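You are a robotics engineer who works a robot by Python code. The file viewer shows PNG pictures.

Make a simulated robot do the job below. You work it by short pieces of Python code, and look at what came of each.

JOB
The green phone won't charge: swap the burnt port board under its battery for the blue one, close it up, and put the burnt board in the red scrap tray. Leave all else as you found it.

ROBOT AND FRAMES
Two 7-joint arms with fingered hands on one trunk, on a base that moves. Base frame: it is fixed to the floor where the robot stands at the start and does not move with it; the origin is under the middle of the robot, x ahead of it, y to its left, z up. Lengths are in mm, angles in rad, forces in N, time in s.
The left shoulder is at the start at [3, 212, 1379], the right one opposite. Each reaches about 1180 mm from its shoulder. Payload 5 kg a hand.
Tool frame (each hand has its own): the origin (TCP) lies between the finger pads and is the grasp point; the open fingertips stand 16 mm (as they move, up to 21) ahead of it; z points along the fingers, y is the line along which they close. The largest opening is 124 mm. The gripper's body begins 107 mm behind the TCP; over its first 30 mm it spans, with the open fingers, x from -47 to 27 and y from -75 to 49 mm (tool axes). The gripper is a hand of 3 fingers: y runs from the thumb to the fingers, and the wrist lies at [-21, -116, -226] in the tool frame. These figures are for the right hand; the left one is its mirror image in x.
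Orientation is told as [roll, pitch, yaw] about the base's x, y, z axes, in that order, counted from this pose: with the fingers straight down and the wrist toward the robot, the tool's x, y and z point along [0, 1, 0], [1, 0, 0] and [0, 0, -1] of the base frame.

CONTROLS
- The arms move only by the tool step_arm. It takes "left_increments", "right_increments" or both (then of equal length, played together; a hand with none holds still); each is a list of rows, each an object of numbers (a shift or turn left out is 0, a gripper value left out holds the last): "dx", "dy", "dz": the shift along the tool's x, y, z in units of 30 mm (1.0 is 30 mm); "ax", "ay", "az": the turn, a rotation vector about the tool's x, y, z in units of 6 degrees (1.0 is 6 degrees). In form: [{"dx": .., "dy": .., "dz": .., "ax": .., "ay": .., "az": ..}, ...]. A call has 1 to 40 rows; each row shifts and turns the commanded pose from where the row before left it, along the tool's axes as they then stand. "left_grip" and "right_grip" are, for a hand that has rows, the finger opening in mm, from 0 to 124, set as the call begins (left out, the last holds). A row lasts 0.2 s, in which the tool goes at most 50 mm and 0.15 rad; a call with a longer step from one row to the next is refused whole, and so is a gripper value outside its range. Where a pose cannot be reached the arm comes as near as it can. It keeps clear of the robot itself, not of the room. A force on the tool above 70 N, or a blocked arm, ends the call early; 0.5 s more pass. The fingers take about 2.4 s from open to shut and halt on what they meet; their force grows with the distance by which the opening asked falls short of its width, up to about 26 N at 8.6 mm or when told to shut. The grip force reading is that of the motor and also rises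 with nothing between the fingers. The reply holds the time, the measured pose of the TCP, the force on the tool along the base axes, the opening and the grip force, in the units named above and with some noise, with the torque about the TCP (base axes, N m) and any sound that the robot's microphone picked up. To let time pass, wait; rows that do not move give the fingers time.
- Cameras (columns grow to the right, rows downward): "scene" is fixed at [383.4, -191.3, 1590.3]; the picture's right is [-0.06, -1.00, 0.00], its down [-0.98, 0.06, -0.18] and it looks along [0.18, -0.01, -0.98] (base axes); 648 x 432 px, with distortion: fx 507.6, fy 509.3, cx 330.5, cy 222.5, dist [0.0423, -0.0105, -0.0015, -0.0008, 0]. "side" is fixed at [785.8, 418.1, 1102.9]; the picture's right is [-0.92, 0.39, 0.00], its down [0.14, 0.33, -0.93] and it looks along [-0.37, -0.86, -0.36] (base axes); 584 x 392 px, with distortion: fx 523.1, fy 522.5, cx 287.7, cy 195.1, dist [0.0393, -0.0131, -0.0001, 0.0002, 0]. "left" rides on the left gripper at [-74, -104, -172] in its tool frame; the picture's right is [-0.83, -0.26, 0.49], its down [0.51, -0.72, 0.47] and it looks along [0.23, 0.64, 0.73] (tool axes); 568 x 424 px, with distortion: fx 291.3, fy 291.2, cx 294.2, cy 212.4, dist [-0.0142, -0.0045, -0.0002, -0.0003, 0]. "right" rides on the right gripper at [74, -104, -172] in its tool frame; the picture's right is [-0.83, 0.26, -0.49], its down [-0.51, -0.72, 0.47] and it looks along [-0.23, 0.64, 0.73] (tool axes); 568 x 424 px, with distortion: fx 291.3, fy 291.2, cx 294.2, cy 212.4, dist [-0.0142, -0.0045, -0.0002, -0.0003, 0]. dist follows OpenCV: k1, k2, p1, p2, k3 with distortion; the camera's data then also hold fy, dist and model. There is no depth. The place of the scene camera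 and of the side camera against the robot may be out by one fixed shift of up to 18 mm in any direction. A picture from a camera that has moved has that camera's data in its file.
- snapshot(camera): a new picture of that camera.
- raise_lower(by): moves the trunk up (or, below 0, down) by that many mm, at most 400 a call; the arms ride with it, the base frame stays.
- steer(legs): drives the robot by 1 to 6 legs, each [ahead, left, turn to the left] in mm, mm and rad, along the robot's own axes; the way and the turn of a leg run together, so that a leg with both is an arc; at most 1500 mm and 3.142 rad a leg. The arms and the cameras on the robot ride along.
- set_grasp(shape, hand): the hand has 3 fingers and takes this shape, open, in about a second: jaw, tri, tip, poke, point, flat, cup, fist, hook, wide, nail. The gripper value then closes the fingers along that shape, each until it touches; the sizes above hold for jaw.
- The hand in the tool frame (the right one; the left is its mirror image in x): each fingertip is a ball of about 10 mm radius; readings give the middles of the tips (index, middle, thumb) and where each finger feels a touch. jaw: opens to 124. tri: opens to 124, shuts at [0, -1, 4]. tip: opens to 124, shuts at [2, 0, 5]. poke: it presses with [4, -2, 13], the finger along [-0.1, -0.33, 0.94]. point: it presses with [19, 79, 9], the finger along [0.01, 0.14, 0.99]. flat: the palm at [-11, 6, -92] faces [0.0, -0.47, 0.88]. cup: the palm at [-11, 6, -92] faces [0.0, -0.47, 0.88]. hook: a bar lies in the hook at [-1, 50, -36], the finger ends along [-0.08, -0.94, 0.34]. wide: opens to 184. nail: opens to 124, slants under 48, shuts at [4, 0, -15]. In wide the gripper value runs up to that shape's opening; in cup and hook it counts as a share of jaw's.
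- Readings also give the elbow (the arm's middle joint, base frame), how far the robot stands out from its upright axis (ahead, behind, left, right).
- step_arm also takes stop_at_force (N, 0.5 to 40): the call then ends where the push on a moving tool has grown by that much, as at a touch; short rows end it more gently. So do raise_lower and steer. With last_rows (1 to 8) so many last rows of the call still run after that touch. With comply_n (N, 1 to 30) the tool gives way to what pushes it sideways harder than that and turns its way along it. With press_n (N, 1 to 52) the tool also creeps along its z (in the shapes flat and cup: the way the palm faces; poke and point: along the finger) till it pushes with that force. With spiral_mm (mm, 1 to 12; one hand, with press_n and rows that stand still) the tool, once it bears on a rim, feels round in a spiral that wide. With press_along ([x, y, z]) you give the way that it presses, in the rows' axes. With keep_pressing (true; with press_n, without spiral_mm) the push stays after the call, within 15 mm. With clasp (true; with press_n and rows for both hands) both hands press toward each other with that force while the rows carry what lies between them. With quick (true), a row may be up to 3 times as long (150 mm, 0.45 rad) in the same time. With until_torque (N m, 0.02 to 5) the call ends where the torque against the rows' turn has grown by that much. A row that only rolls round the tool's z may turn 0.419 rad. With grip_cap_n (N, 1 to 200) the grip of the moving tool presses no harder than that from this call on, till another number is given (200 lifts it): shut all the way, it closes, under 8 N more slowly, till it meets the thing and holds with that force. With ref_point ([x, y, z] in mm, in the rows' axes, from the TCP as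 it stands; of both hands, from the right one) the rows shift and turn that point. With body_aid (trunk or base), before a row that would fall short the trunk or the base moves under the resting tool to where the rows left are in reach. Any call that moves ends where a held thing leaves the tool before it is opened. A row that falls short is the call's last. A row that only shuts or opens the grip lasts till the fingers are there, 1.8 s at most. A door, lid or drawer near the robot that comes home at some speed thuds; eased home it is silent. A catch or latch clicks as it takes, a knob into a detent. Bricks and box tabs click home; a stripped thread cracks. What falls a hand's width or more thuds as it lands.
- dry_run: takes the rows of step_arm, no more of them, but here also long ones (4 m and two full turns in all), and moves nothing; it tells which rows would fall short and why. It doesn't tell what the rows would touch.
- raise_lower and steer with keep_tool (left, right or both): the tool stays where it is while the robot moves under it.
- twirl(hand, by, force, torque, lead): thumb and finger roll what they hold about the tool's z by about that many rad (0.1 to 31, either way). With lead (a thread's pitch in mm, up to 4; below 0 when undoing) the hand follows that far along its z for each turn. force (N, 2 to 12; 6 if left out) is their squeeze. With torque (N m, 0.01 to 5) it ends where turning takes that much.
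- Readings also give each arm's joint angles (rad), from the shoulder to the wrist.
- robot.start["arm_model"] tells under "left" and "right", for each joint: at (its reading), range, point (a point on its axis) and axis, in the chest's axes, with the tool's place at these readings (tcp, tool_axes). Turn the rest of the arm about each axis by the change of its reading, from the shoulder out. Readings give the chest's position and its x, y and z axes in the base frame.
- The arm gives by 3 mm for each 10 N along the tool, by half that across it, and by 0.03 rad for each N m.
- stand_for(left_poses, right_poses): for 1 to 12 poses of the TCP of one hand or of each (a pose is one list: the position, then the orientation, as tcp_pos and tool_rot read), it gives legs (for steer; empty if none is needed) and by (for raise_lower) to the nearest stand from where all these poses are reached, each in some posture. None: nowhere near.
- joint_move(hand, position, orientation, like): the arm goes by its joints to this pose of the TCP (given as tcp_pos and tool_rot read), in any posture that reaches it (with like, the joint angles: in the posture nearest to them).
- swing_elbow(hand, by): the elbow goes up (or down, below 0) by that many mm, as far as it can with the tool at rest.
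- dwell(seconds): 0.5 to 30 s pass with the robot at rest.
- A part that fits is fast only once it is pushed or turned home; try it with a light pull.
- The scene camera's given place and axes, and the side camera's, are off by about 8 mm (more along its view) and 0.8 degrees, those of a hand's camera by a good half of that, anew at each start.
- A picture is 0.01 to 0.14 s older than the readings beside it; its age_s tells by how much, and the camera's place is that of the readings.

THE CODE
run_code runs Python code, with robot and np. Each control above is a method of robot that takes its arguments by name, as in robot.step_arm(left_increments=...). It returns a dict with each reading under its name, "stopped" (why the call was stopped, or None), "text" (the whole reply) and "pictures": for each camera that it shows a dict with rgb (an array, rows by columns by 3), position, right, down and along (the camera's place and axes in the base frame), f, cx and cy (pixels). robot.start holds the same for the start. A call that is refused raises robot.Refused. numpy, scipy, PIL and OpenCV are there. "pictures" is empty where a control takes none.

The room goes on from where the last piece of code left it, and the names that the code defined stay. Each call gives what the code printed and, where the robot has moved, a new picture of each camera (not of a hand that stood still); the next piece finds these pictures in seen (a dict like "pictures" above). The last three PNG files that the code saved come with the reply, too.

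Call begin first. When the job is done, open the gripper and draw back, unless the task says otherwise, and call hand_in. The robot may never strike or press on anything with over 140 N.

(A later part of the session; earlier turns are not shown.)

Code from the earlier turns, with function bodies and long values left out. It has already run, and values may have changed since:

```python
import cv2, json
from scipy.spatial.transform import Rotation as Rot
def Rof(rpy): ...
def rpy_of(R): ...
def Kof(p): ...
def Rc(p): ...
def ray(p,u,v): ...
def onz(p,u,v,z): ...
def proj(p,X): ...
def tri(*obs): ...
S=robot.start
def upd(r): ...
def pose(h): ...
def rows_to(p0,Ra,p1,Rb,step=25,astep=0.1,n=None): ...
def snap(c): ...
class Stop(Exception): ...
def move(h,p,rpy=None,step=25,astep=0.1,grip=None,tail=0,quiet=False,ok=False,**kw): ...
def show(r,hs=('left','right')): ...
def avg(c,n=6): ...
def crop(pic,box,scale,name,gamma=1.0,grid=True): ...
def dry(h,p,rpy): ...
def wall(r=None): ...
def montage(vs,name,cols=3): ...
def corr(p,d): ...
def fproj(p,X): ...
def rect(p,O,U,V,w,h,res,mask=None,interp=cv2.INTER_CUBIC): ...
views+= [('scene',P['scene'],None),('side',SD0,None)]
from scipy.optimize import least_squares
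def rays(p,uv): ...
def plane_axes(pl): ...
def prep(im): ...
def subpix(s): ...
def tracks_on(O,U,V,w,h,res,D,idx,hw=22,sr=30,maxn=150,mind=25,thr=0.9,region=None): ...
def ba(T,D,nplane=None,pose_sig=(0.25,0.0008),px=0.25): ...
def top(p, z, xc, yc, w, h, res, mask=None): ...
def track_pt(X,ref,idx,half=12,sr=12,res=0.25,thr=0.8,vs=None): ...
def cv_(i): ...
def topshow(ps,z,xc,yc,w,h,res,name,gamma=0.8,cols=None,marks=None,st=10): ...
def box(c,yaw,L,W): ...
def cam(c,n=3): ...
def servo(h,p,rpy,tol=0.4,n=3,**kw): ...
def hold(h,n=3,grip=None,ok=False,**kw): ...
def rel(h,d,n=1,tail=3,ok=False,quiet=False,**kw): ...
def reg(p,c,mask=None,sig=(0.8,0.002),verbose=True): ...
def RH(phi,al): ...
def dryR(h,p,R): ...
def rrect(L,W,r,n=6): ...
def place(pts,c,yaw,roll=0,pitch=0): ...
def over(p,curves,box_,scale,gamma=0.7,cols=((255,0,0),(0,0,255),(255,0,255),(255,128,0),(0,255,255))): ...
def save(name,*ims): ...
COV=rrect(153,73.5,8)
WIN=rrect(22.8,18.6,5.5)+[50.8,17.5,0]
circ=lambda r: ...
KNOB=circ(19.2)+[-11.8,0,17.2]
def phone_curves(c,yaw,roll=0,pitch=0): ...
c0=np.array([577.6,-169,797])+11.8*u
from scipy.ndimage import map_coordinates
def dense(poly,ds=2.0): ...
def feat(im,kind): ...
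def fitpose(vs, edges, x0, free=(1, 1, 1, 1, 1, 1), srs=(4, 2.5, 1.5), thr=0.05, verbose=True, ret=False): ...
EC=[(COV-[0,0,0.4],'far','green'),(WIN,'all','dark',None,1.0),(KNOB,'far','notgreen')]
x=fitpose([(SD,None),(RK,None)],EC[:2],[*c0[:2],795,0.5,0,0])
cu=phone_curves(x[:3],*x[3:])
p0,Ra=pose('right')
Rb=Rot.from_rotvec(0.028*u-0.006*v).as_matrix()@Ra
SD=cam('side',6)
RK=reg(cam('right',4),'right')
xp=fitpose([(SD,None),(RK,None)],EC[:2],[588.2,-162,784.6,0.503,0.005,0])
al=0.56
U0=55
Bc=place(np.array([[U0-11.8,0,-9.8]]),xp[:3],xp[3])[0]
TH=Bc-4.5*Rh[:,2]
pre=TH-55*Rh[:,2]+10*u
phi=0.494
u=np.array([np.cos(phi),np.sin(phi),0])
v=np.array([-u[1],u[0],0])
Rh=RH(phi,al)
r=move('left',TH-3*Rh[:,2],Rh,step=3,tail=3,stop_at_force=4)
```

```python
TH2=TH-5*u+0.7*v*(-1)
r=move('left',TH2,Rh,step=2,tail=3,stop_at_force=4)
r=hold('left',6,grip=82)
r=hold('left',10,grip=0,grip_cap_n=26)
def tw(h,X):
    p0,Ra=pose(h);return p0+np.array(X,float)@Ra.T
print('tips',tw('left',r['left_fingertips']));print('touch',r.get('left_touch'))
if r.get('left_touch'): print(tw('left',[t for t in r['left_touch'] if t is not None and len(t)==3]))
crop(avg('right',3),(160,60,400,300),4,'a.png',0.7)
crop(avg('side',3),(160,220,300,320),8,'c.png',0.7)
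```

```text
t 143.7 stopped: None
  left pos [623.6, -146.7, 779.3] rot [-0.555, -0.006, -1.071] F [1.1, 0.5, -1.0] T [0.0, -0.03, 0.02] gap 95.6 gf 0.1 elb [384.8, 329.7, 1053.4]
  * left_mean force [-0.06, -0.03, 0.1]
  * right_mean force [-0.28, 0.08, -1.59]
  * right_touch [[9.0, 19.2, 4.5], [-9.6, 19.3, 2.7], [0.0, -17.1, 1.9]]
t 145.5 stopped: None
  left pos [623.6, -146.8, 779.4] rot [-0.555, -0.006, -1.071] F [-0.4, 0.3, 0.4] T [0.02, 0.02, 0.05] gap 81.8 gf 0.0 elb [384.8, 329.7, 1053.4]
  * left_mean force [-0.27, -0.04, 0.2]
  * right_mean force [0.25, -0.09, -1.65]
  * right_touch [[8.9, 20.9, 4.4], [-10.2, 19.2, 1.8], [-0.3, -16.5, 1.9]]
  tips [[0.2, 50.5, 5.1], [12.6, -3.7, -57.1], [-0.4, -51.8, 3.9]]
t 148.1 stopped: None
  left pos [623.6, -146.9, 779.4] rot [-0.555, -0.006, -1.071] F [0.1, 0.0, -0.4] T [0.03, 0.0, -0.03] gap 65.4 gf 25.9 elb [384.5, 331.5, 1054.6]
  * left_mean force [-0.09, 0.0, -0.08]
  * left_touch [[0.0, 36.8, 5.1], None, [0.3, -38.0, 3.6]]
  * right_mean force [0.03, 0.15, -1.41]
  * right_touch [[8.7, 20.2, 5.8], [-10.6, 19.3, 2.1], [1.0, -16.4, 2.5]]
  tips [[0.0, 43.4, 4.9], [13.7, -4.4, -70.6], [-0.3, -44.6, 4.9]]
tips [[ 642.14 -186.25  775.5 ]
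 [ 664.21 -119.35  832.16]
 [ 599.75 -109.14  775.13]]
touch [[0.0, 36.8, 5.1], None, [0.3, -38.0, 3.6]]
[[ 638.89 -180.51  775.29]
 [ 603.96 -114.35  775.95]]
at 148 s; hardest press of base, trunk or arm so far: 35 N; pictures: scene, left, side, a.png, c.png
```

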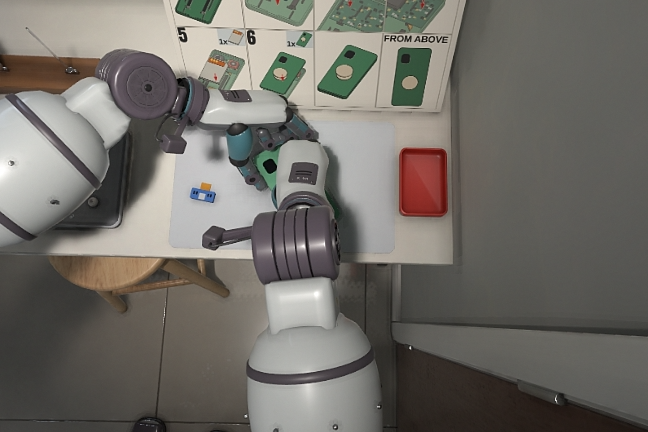

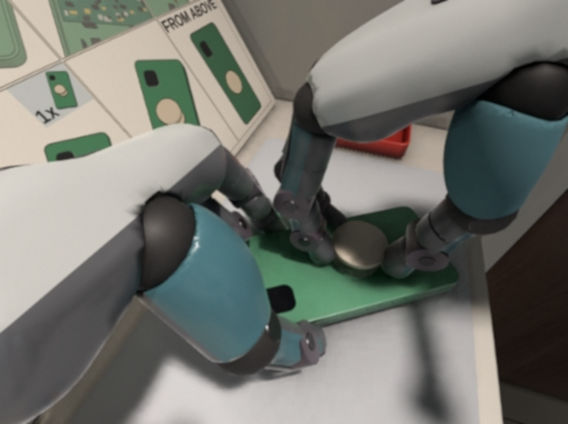

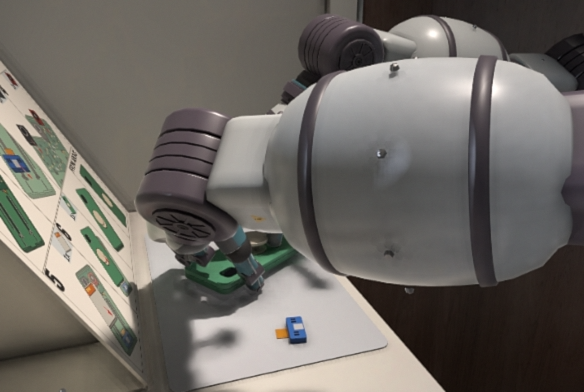

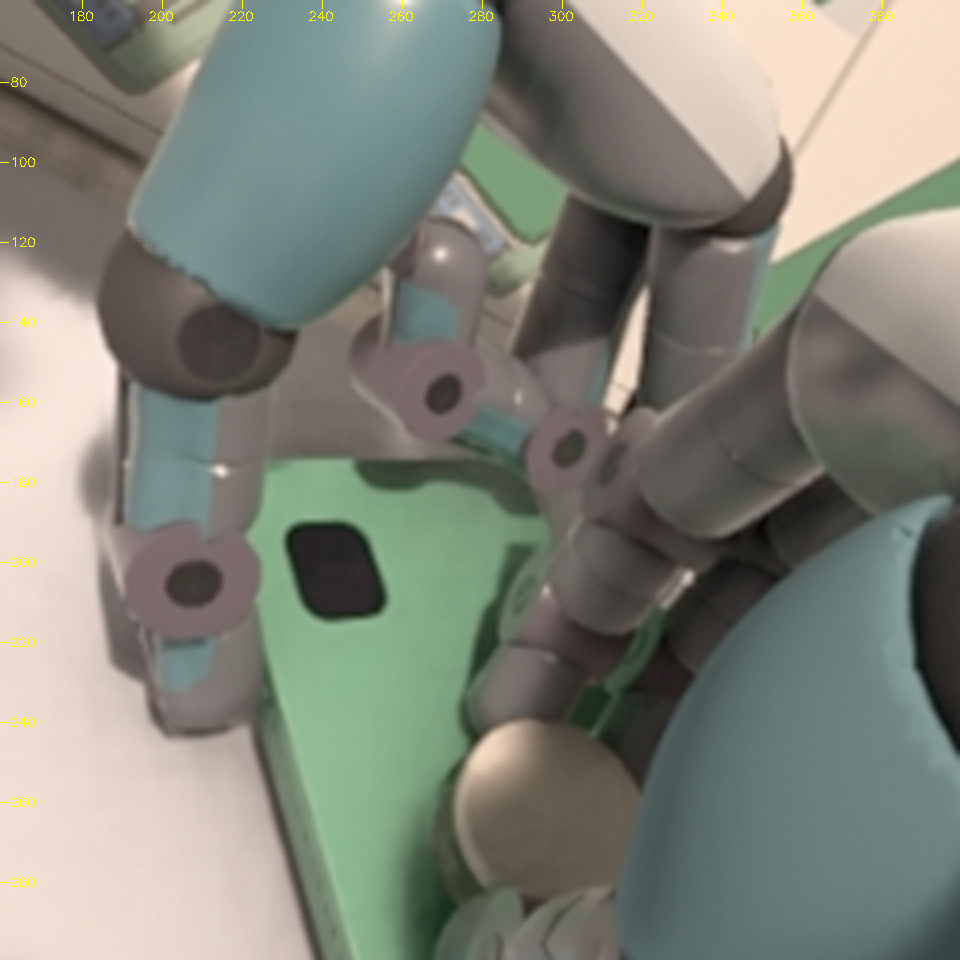

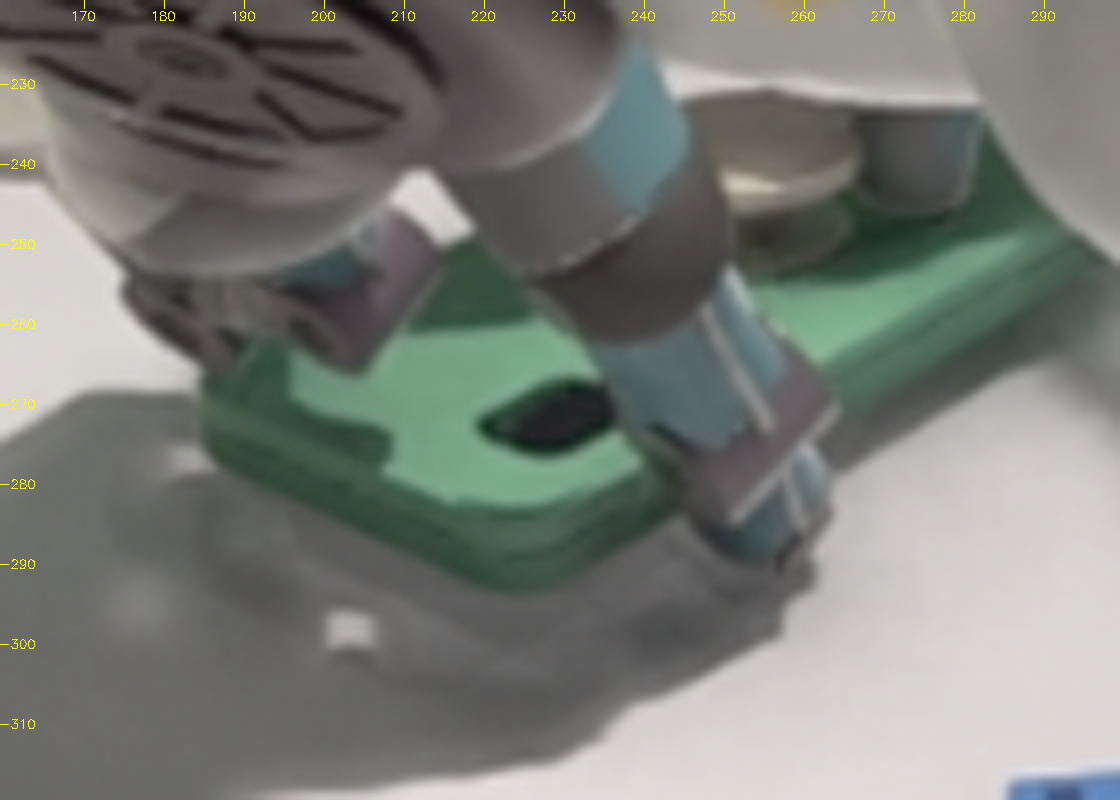

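```python
RK3=cam('right',4);LK3=cam('left',4);GK3=pose('right')
ims=[]
for k in range(5):
    r=rel('right',[0,0,1.5],2,tail=4,quiet=True)
    print('    L',r['left_tcp_pos'],r['left_mean force'],r['left_ft_torque'],r.get('left_touch'))
    ims.append(avg('side',2)['rgb'][235:300,175:305])
    if k>1 and r['right_mean force'][2]>-1.2: break
    if r['right_mean force'][2]<-12: break
crop(np.vstack(ims),(0,0,130,65*len(ims)),4,'a.png',0.7,grid=False)
```

```text
[575.7, -168.9, 801.3] [0.023, 0.009, -0.201] Fm [0.04, -0.05, -1.91] T [0.01, 0.03, 0.03] gap 30.2 {}
    L [623.7, -146.8, 779.5] [0.04, -0.33, 0.44] [0.01, -0.02, 0.01] [[0.4, 37.9, 5.2], None, [0.4, -37.1, 3.7]]
[575.2, -167.6, 803.4] [0.022, 0.014, -0.201] Fm [0.38, 0.21, -3.69] T [0.01, 0.14, 0.04] gap 30.2 {}
    L [623.4, -145.0, 779.7] [-0.5, -0.41, 2.28] [-0.01, 0.03, 0.02] [[-0.5, 37.3, 4.5], None, [0.2, -36.8, 4.0]]
[576.3, -169.2, 803.5] [0.022, 0.016, -0.201] Fm [0.69, 0.24, -4.7] T [0.0, 0.15, 0.08] gap 30.3 {}
    L [623.6, -145.1, 780.2] [-0.64, -0.19, 3.08] [-0.07, -0.01, -0.05] [[0.5, 37.1, 4.8], None, [0.5, -37.4, 4.0]]
[575.0, -168.9, 805.9] [0.022, 0.016, -0.201] Fm [0.61, 0.2, -5.27] T [-0.01, 0.17, 0.04] gap 30.3 {}
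    L [624.2, -146.3, 780.4] [-0.67, -0.28, 4.06] [-0.09, -0.03, -0.03] [[-0.2, 36.7, 5.4], None, [-0.1, -36.7, 4.3]]
[575.3, -168.7, 806.5] [0.022, 0.017, -0.201] Fm [1.51, 0.32, -6.59] T [-0.05, 0.18, 0.05] gap 30.4 {}
    L [623.9, -146.4, 780.7] [-1.53, -0.08, 4.86] [-0.1, -0.01, -0.07] [[-0.6, 35.5, 4.8], None, [-0.7, -38.8, 3.9]]
at 155 s; hardest press of base, trunk or arm so far: 35 N; pictures: scene, right, side, a.png
```

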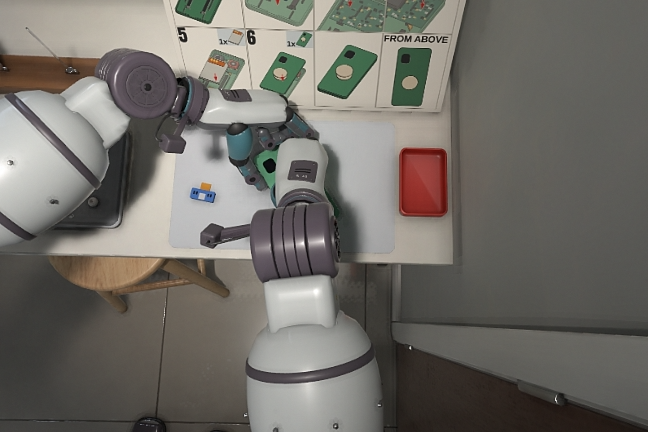

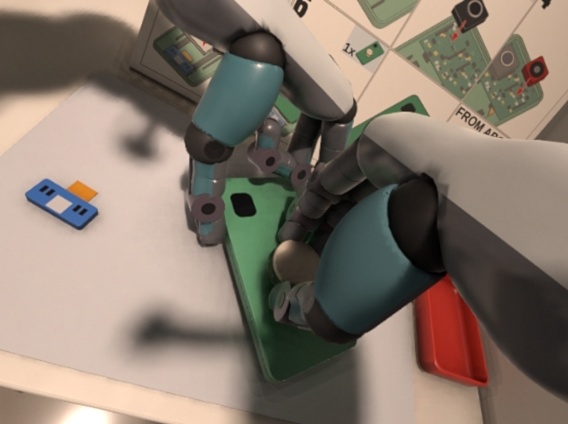

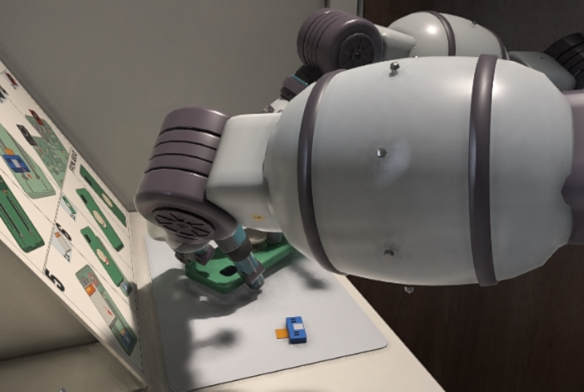

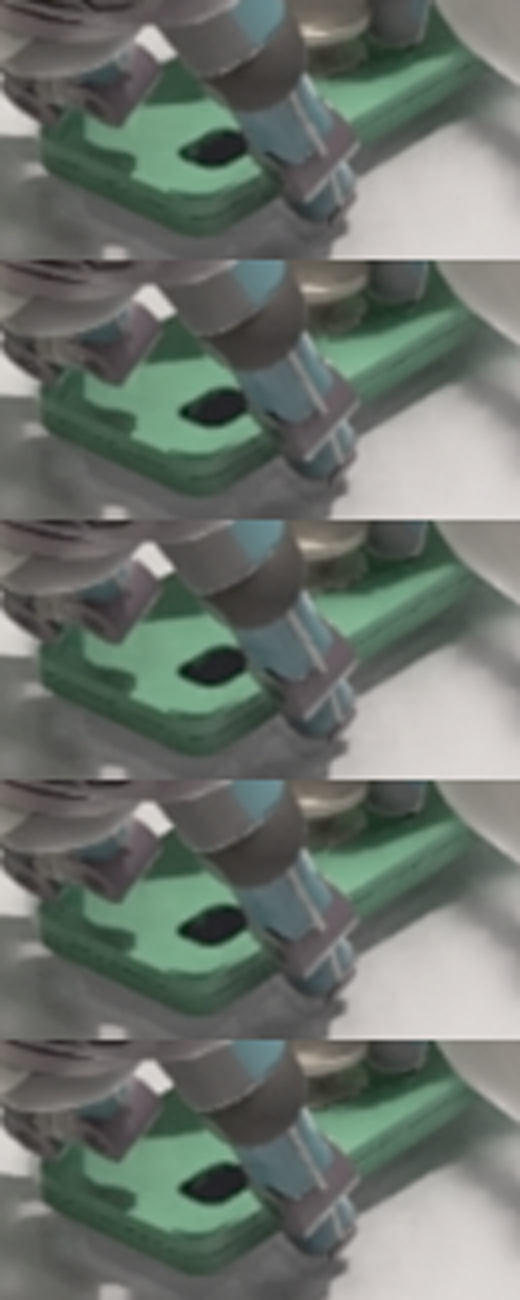

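```python
ims=[]
for k in range(5):
    r=rel('right',[0,0,1.5],2,tail=4,quiet=True)
    print('    L',r['left_tcp_pos'],r['left_mean force'],r['left_ft_torque'],r.get('left_touch'),r.get('right_touch'))
    ims.append(avg('side',2)['rgb'][235:300,175:305])
    if r['right_mean force'][2]>-3: break
    if r['right_mean force'][2]<-13: break
crop(np.vstack(ims),(0,0,130,65*len(ims)),4,'a.png',0.7,grid=False)
crop(avg('left',3),(200,130,500,400),4,'b.png',0.7)
```

```text
[575.6, -169.1, 807.0] [0.022, 0.017, -0.201] Fm [1.36, 0.73, -7.25] T [-0.03, 0.24, 0.08] gap 30.4 {}
    L [624.1, -146.7, 780.9] [-1.7, -0.84, 5.08] [-0.05, 0.02, -0.05] [[-1.5, 36.6, 5.5], None, [-0.7, -36.9, 4.1]] [[7.9, 19.8, 2.4], [-9.7, 19.4, 2.0], [1.4, -16.9, 2.4]]
[575.9, -167.3, 808.3] [0.024, 0.016, -0.202] Fm [1.23, 0.51, -6.73] T [-0.01, 0.21, -0.03] gap 28.7 {}
    L [624.0, -146.7, 780.7] [-1.26, -0.81, 4.54] [-0.09, -0.02, -0.01] [[-0.7, 36.4, 4.5], None, [-0.4, -37.1, 4.1]] [[9.1, 20.0, 1.9], [-10.7, 19.8, 3.2], [0.7, -17.4, 2.5]]
[576.4, -169.1, 808.6] [0.02, 0.019, -0.201] Fm [1.5, 0.15, -7.32] T [0.02, 0.29, 0.01] gap 29.4 {}
    L [623.0, -147.7, 782.6] [-1.47, -0.03, 5.99] [-0.13, -0.03, -0.04] [[-0.5, 36.1, 4.9], None, [-1.2, -38.8, 3.2]] [[8.7, 21.2, 2.3], [-9.6, 20.1, 3.4], [-0.2, -17.4, 2.8]]
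[576.0, -168.8, 810.9] [0.02, 0.021, -0.201] Fm [2.16, 0.58, -9.09] T [-0.01, 0.35, 0.0] gap 29.6 {}
    L [623.8, -147.2, 782.5] [-1.84, -0.54, 7.48] [-0.14, -0.02, -0.03] [[-1.2, 35.7, 5.1], None, [-1.3, -38.6, 3.1]] [[9.2, 21.0, 3.1], [-9.1, 19.9, 2.8], [-1.3, -16.6, 4.4]]
[575.9, -169.1, 810.7] [0.02, 0.021, -0.201] Fm [2.82, 0.86, -9.8] T [-0.03, 0.33, 0.01] gap 28.6 {}
    L [623.6, -147.3, 782.7] [-2.88, -0.46, 8.23] [-0.17, -0.02, -0.05] [[-1.4, 36.0, 4.9], None, [-1.4, -37.8, 2.9]] [[8.6, 20.7, 3.9], [-8.8, 20.1, 2.3], [-1.2, -16.8, 4.3]]
at 161 s; hardest press of base, trunk or arm so far: 35 N; pictures: scene, right, side, a.png, b.png
```

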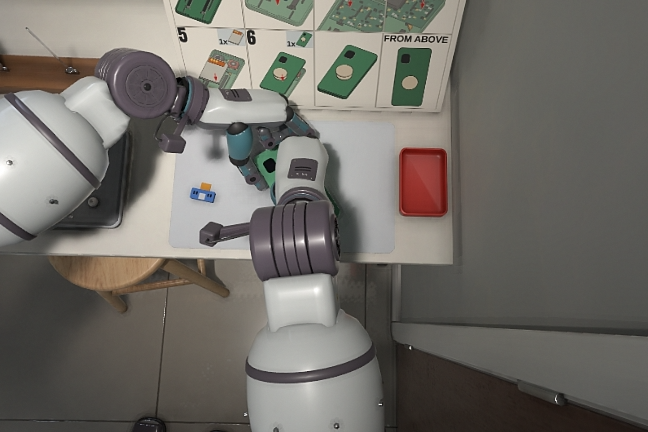

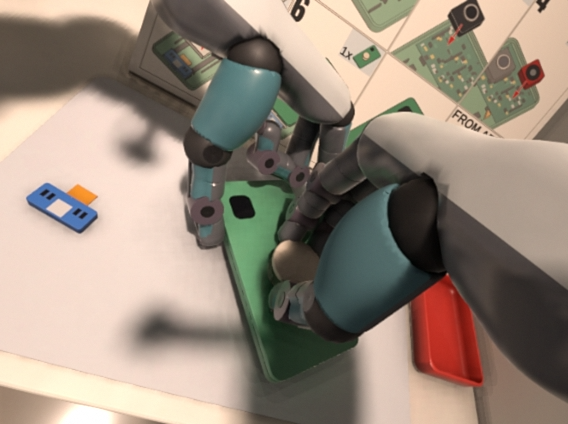

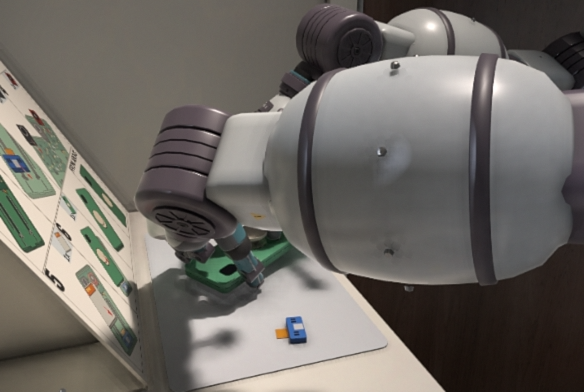

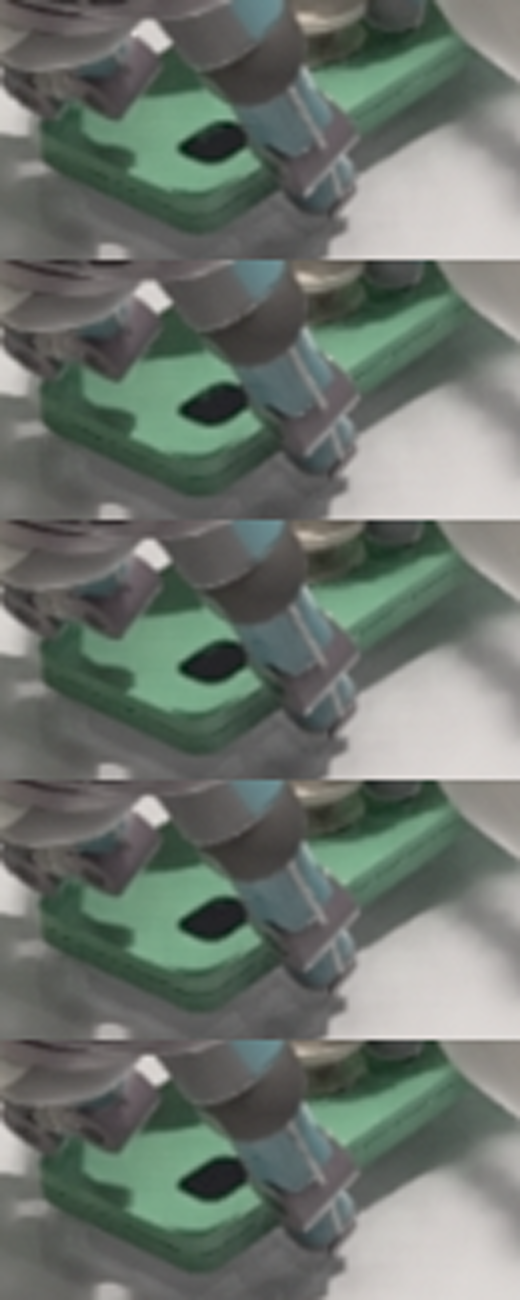

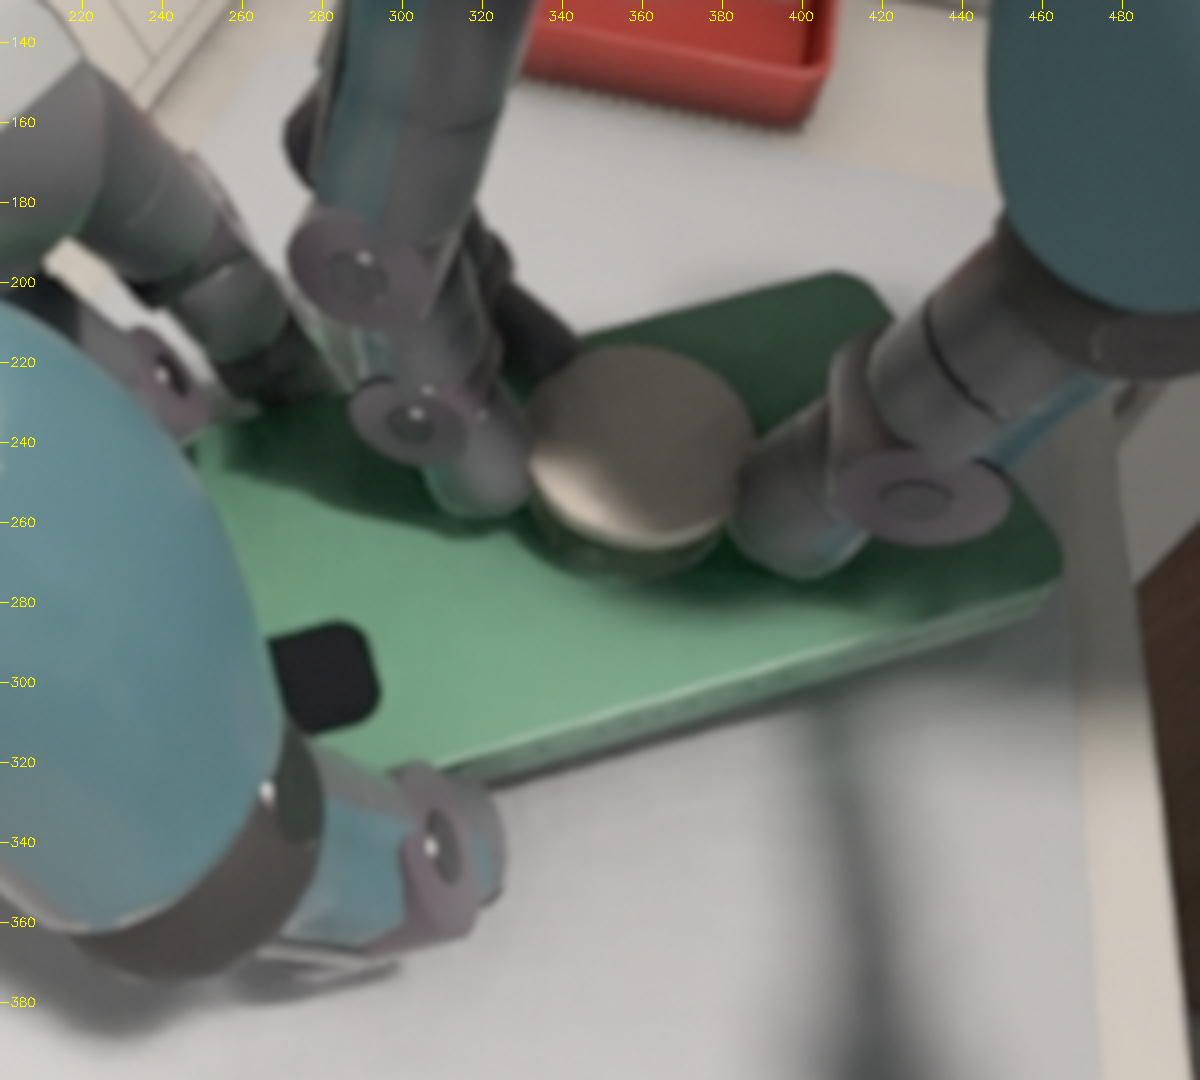

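```python
ims=[];Fp=-9.8
for k in range(5):
    r=rel('right',[0,0,1.5],2,tail=4,quiet=True)
    print('    L',r['left_tcp_pos'],r['left_mean force'],r['left_ft_torque'],r.get('left_touch'),r.get('right_touch'))
    ims.append(avg('side',2)['rgb'][235:300,175:305])
    F=r['right_mean force'][2]
    if F>Fp+2 or F<-15: break
    Fp=min(F,Fp)
crop(np.vstack(ims),(0,0,130,65*len(ims)),4,'a.png',0.7,grid=False)
crop(avg('left',3),(200,130,500,400),4,'b.png',0.7)
```

```text
[575.1, -168.8, 812.0] [0.02, 0.021, -0.201] Fm [2.2, 0.69, -9.98] T [-0.02, 0.39, 0.01] gap 28.6 {}
    L [623.7, -147.4, 782.9] [-2.14, -0.81, 8.26] [-0.14, 0.01, -0.08] [[-1.5, 35.9, 4.9], None, [-1.1, -38.1, 3.5]] [[9.3, 21.0, 4.4], [-9.5, 19.8, 1.9], [-1.2, -16.9, 4.0]]
[574.9, -168.5, 814.1] [0.021, 0.024, -0.201] Fm [3.74, 0.61, -11.61] T [-0.02, 0.39, 0.01] gap 28.5 {}
    L [623.6, -146.5, 784.0] [-4.02, -0.51, 9.92] [-0.19, -0.02, -0.09] [[-0.6, 36.0, 4.7], None, [-0.9, -38.0, 3.1]] [[8.6, 21.3, 3.4], [-8.8, 19.1, 2.4], [-1.1, -17.2, 4.6]]
[575.9, -168.0, 814.7] [0.021, 0.026, -0.201] Fm [4.19, 0.31, -12.4] T [0.01, 0.41, 0.02] gap 28.5 {}
    L [623.5, -146.7, 784.4] [-4.15, -0.44, 10.63] [-0.19, -0.05, -0.09] [[-2.0, 35.3, 4.9], None, [-1.1, -37.7, 2.7]] [[9.2, 21.6, 4.7], [-8.1, 19.7, 2.4], [-1.0, -17.2, 5.4]]
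[575.7, -169.1, 815.2] [0.021, 0.026, -0.199] Fm [2.95, 0.79, -12.26] T [0.0, 0.44, 0.03] gap 28.5 {}
    L [623.9, -146.6, 784.5] [-2.95, -0.68, 10.31] [-0.21, -0.01, -0.08] [[-3.0, 36.0, 4.7], None, [-2.1, -37.9, 3.4]] [[8.4, 21.7, 5.1], [-9.4, 20.1, 2.4], [-1.0, -16.7, 4.7]]
[576.4, -168.0, 819.8] [0.02, 0.024, -0.199] Fm [0.87, 0.62, -5.45] T [-0.05, 0.42, 0.04] gap 28.6 {'heard': 'pop'}
    L [623.5, -145.6, 780.6] [-1.3, -0.65, 4.2] [-0.03, -0.26, -0.02] [[-1.2, 37.2, 4.4], [19.8, 30.3, -27.7], [0.3, -36.6, 4.2]] [[9.3, 21.2, 3.7], [-8.7, 19.5, 1.9], [-2.1, -18.0, 4.0]]
at 168 s; hardest press of base, trunk or arm so far: 35 N; pictures: scene, right, side, a.png, b.png
```

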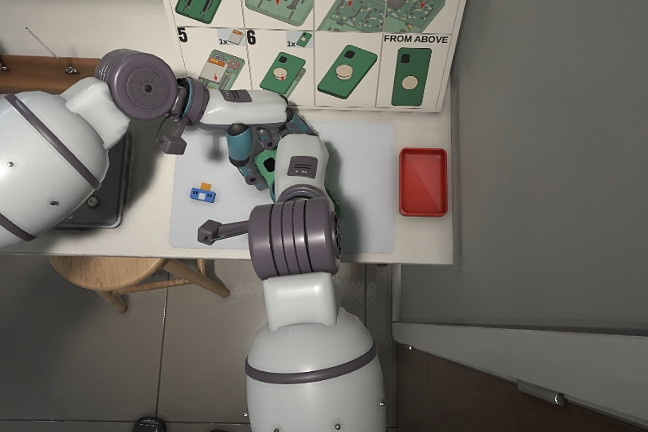

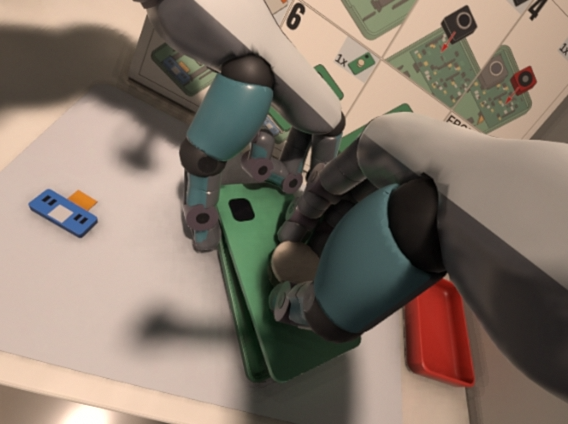

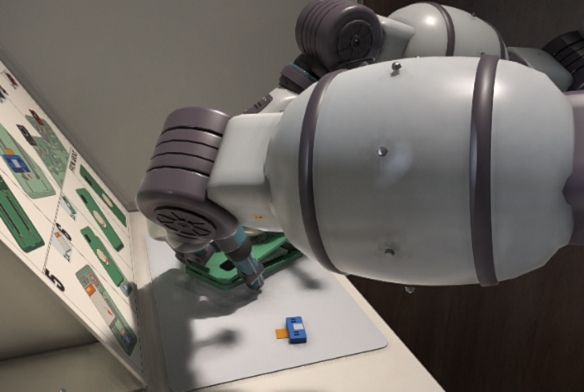

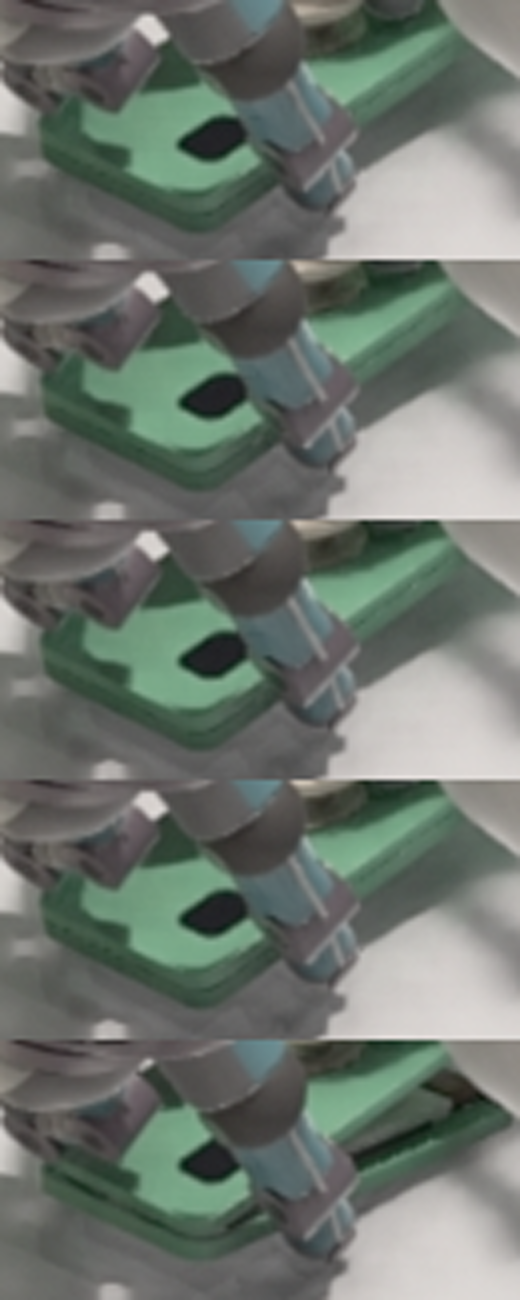

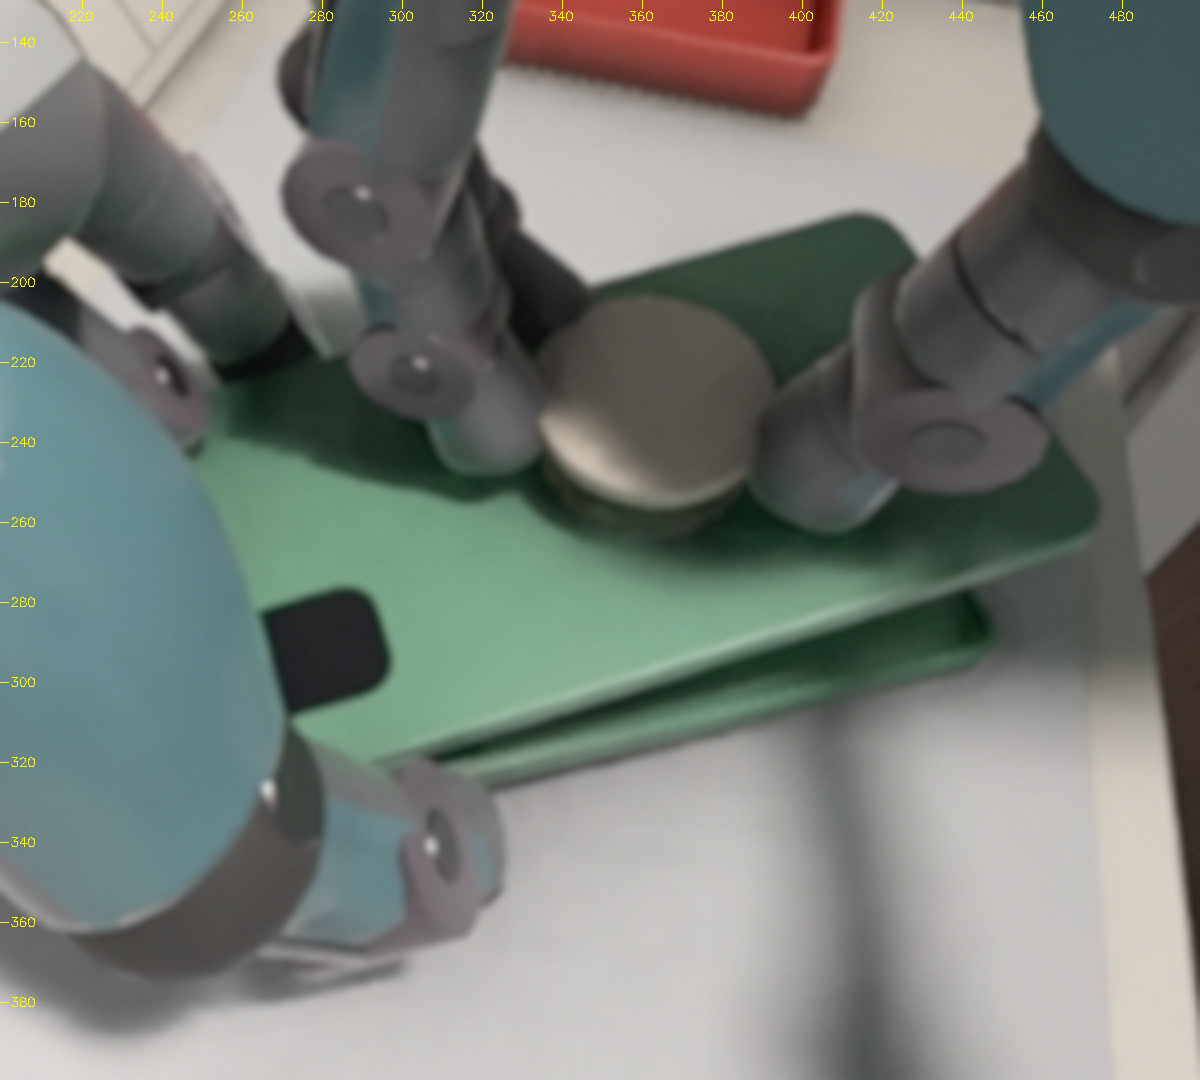

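```python
def both(dl,dr,n=1,tail=4,ok=False,**kw):
    a={}
    for h,d in (('left',dl),('right',dr)):
        p0,Ra=pose(h);dd=Ra.T@np.array(d,float)/n/30
        a[h+'_increments']=[dict(dx=float(dd[0]),dy=float(dd[1]),dz=float(dd[2]))]*n+[dict(dx=0.)]*tail
    r=upd(robot.step_arm(**a,**kw));brief(r)
    if r['stopped'] and not ok: raise Stop(r['stopped'])
    return r
def brief(r,hs=('left','right')):
    for h in hs: print(' ',h[0],r[h+'_tcp_pos'],r[h+'_tool_rot'],'Fm',r.get(h+'_mean force'),'T',r[h+'_ft_torque'],'gap',r[h+'_finger_gap'],'gf',r[h+'_grasp_force'],r.get(h+'_touch'))
    ex={k:v for k,v in r.items() if k not in S and not any(s in k for s in('mean force','so far','joints allow','_touch'))}
    if ex or r['stopped']: print('  **',r['stopped'],ex)
r=both([0,0,0],[0,0,-4],3)
r=both([0,0,-2],[0,0,-3],2)
r=both([0,0,-1.5],[0,0,-1.5],2)
crop(avg('side',3),(160,220,310,320),8,'c.png',0.7)
crop(avg('right',3),(160,130,380,400),4,'a.png',0.7)
```

```text
l [623.8, -146.6, 780.0] [-0.551, -0.008, -1.073] Fm [-0.12, 0.05, 2.53] T [0.01, -0.19, -0.03] gap 65.9 gf 26.2 [[-1.0, 36.5, 4.8], [20.2, 30.5, -28.0], [-0.4, -37.1, 4.2]]
  r [575.3, -169.4, 817.3] [0.022, 0.018, -0.201] Fm [0.42, 0.04, -3.57] T [-0.04, 0.29, 0.0] gap 28.6 gf 26.0 [[9.2, 19.8, 3.9], [-9.5, 18.7, 2.8], [-2.0, -17.4, 5.3]]
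  l [623.8, -146.3, 778.3] [-0.552, -0.006, -1.071] Fm [-0.33, -0.27, 4.09] T [0.07, -0.1, -0.02] gap 65.9 gf 26.7 [[-1.8, 37.8, 5.4], [20.1, 29.9, -28.0], [0.6, -38.3, 4.7]]
  r [574.3, -168.4, 814.9] [0.022, 0.018, -0.201] Fm [0.12, 0.32, -3.46] T [-0.07, 0.23, 0.04] gap 30.2 gf 25.7 [[10.6, 20.7, 2.8], [-9.6, 19.1, 1.8], [-1.4, -18.4, 3.8]]
  l [623.8, -146.3, 777.9] [-0.554, 0.0, -1.073] Fm [0.91, -0.3, 7.5] T [0.23, -0.04, -0.07] gap 65.9 gf 26.1 [[-0.4, 37.6, 4.9], [19.6, 30.0, -27.6], [0.3, -38.3, 5.8]]
  r [575.3, -168.5, 812.7] [0.021, 0.019, -0.2] Fm [0.8, 0.41, -2.8] T [0.0, 0.28, 0.02] gap 30.6 gf 26.1 [[10.5, 20.0, 2.5], [-10.1, 19.3, 2.1], [-0.9, -18.2, 4.2]]
at 172 s; hardest press of base, trunk or arm so far: 35 N; pictures: scene, right, side, c.png, a.png
```

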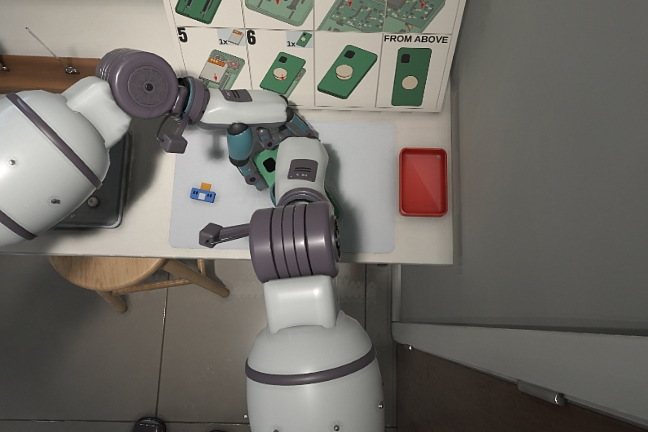

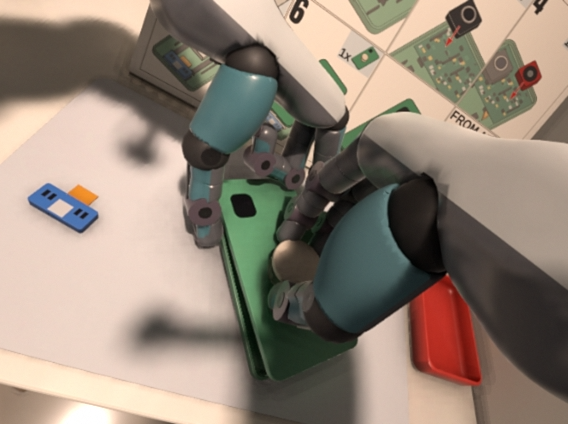

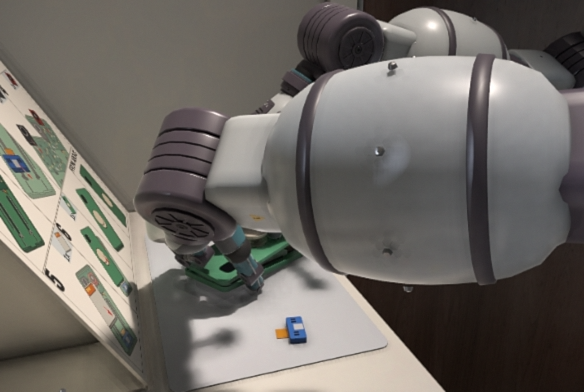

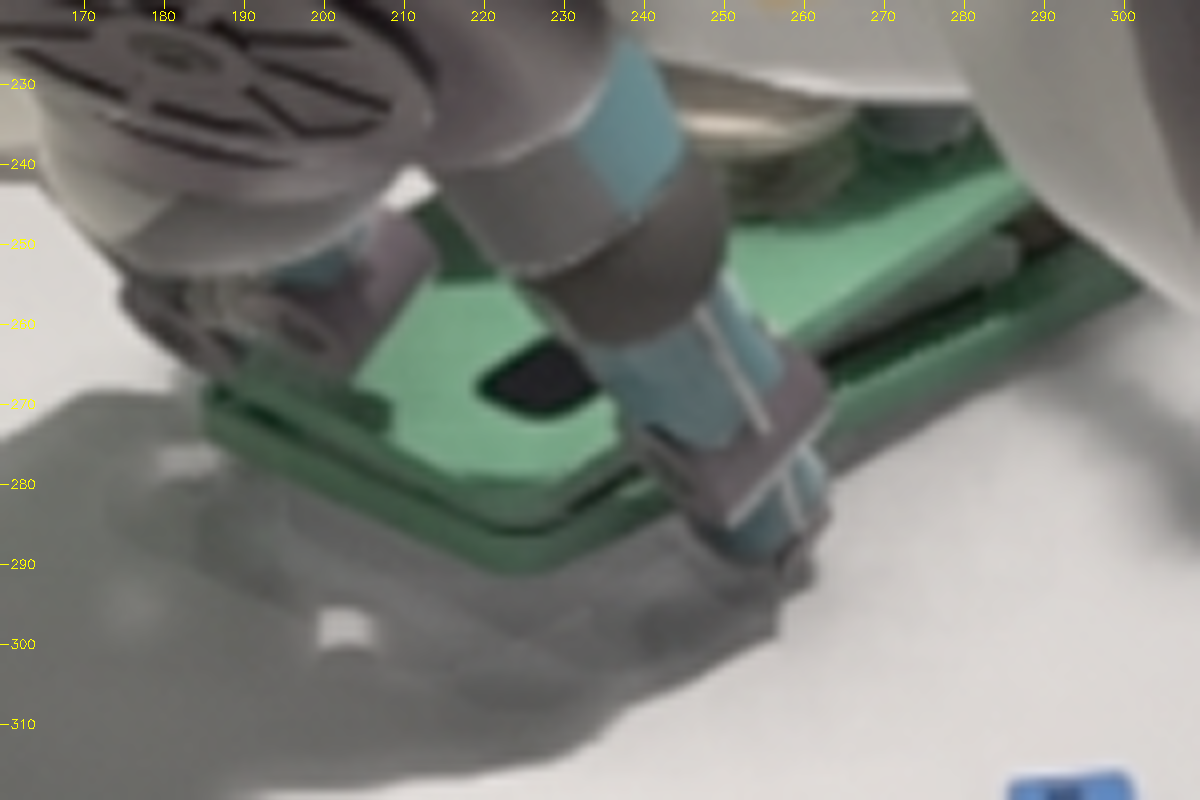

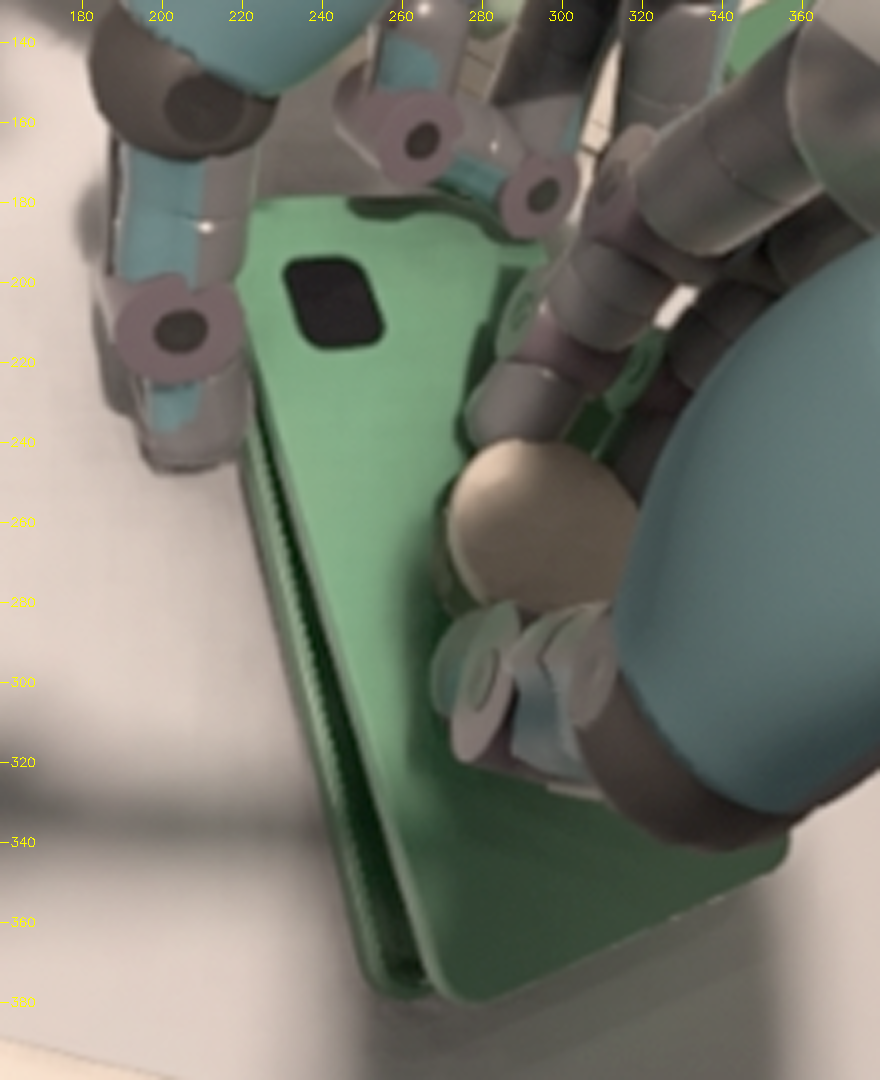

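```python
r=both([0,0,1.2],[0,0,0],1,left_grip=71,ok=True)
r=both([0,0,0],[0,0,0],1,tail=3,left_grip=76,ok=True)
crop(avg('side',3),(160,220,310,320),8,'c.png',0.7)
```

```text
l [624.0, -146.0, 778.1] [-0.553, -0.006, -1.072] Fm [0.08, -0.94, 4.02] T [0.02, -0.1, 0.03] gap 72.6 gf 0.0 [None, [20.1, 29.9, -27.5], [5.4, -50.8, 14.9]]
  r [575.5, -168.8, 813.1] [0.021, 0.019, -0.2] Fm [0.5, -0.14, -3.07] T [-0.04, 0.21, 0.0] gap 30.5 gf 26.4 [[10.5, 20.1, 1.5], [-9.7, 19.0, 3.0], [-1.2, -17.9, 3.2]]
  l [623.2, -144.1, 778.0] [-0.555, -0.006, -1.068] Fm [-0.25, -0.6, 3.14] T [0.09, -0.04, 0.0] gap 76.6 gf 0.1 [None, [20.2, 29.8, -29.2], [6.9, -57.6, 13.6]]
  r [575.4, -168.7, 813.2] [0.021, 0.017, -0.2] Fm [0.25, 0.13, -2.1] T [-0.08, 0.19, 0.0] gap 30.5 gf 25.5 [[9.9, 18.8, 1.4], [-10.2, 19.5, 3.1], [-1.1, -18.4, 4.5]]
at 174 s; hardest press of base, trunk or arm so far: 35 N; pictures: scene, left, side, c.png
```

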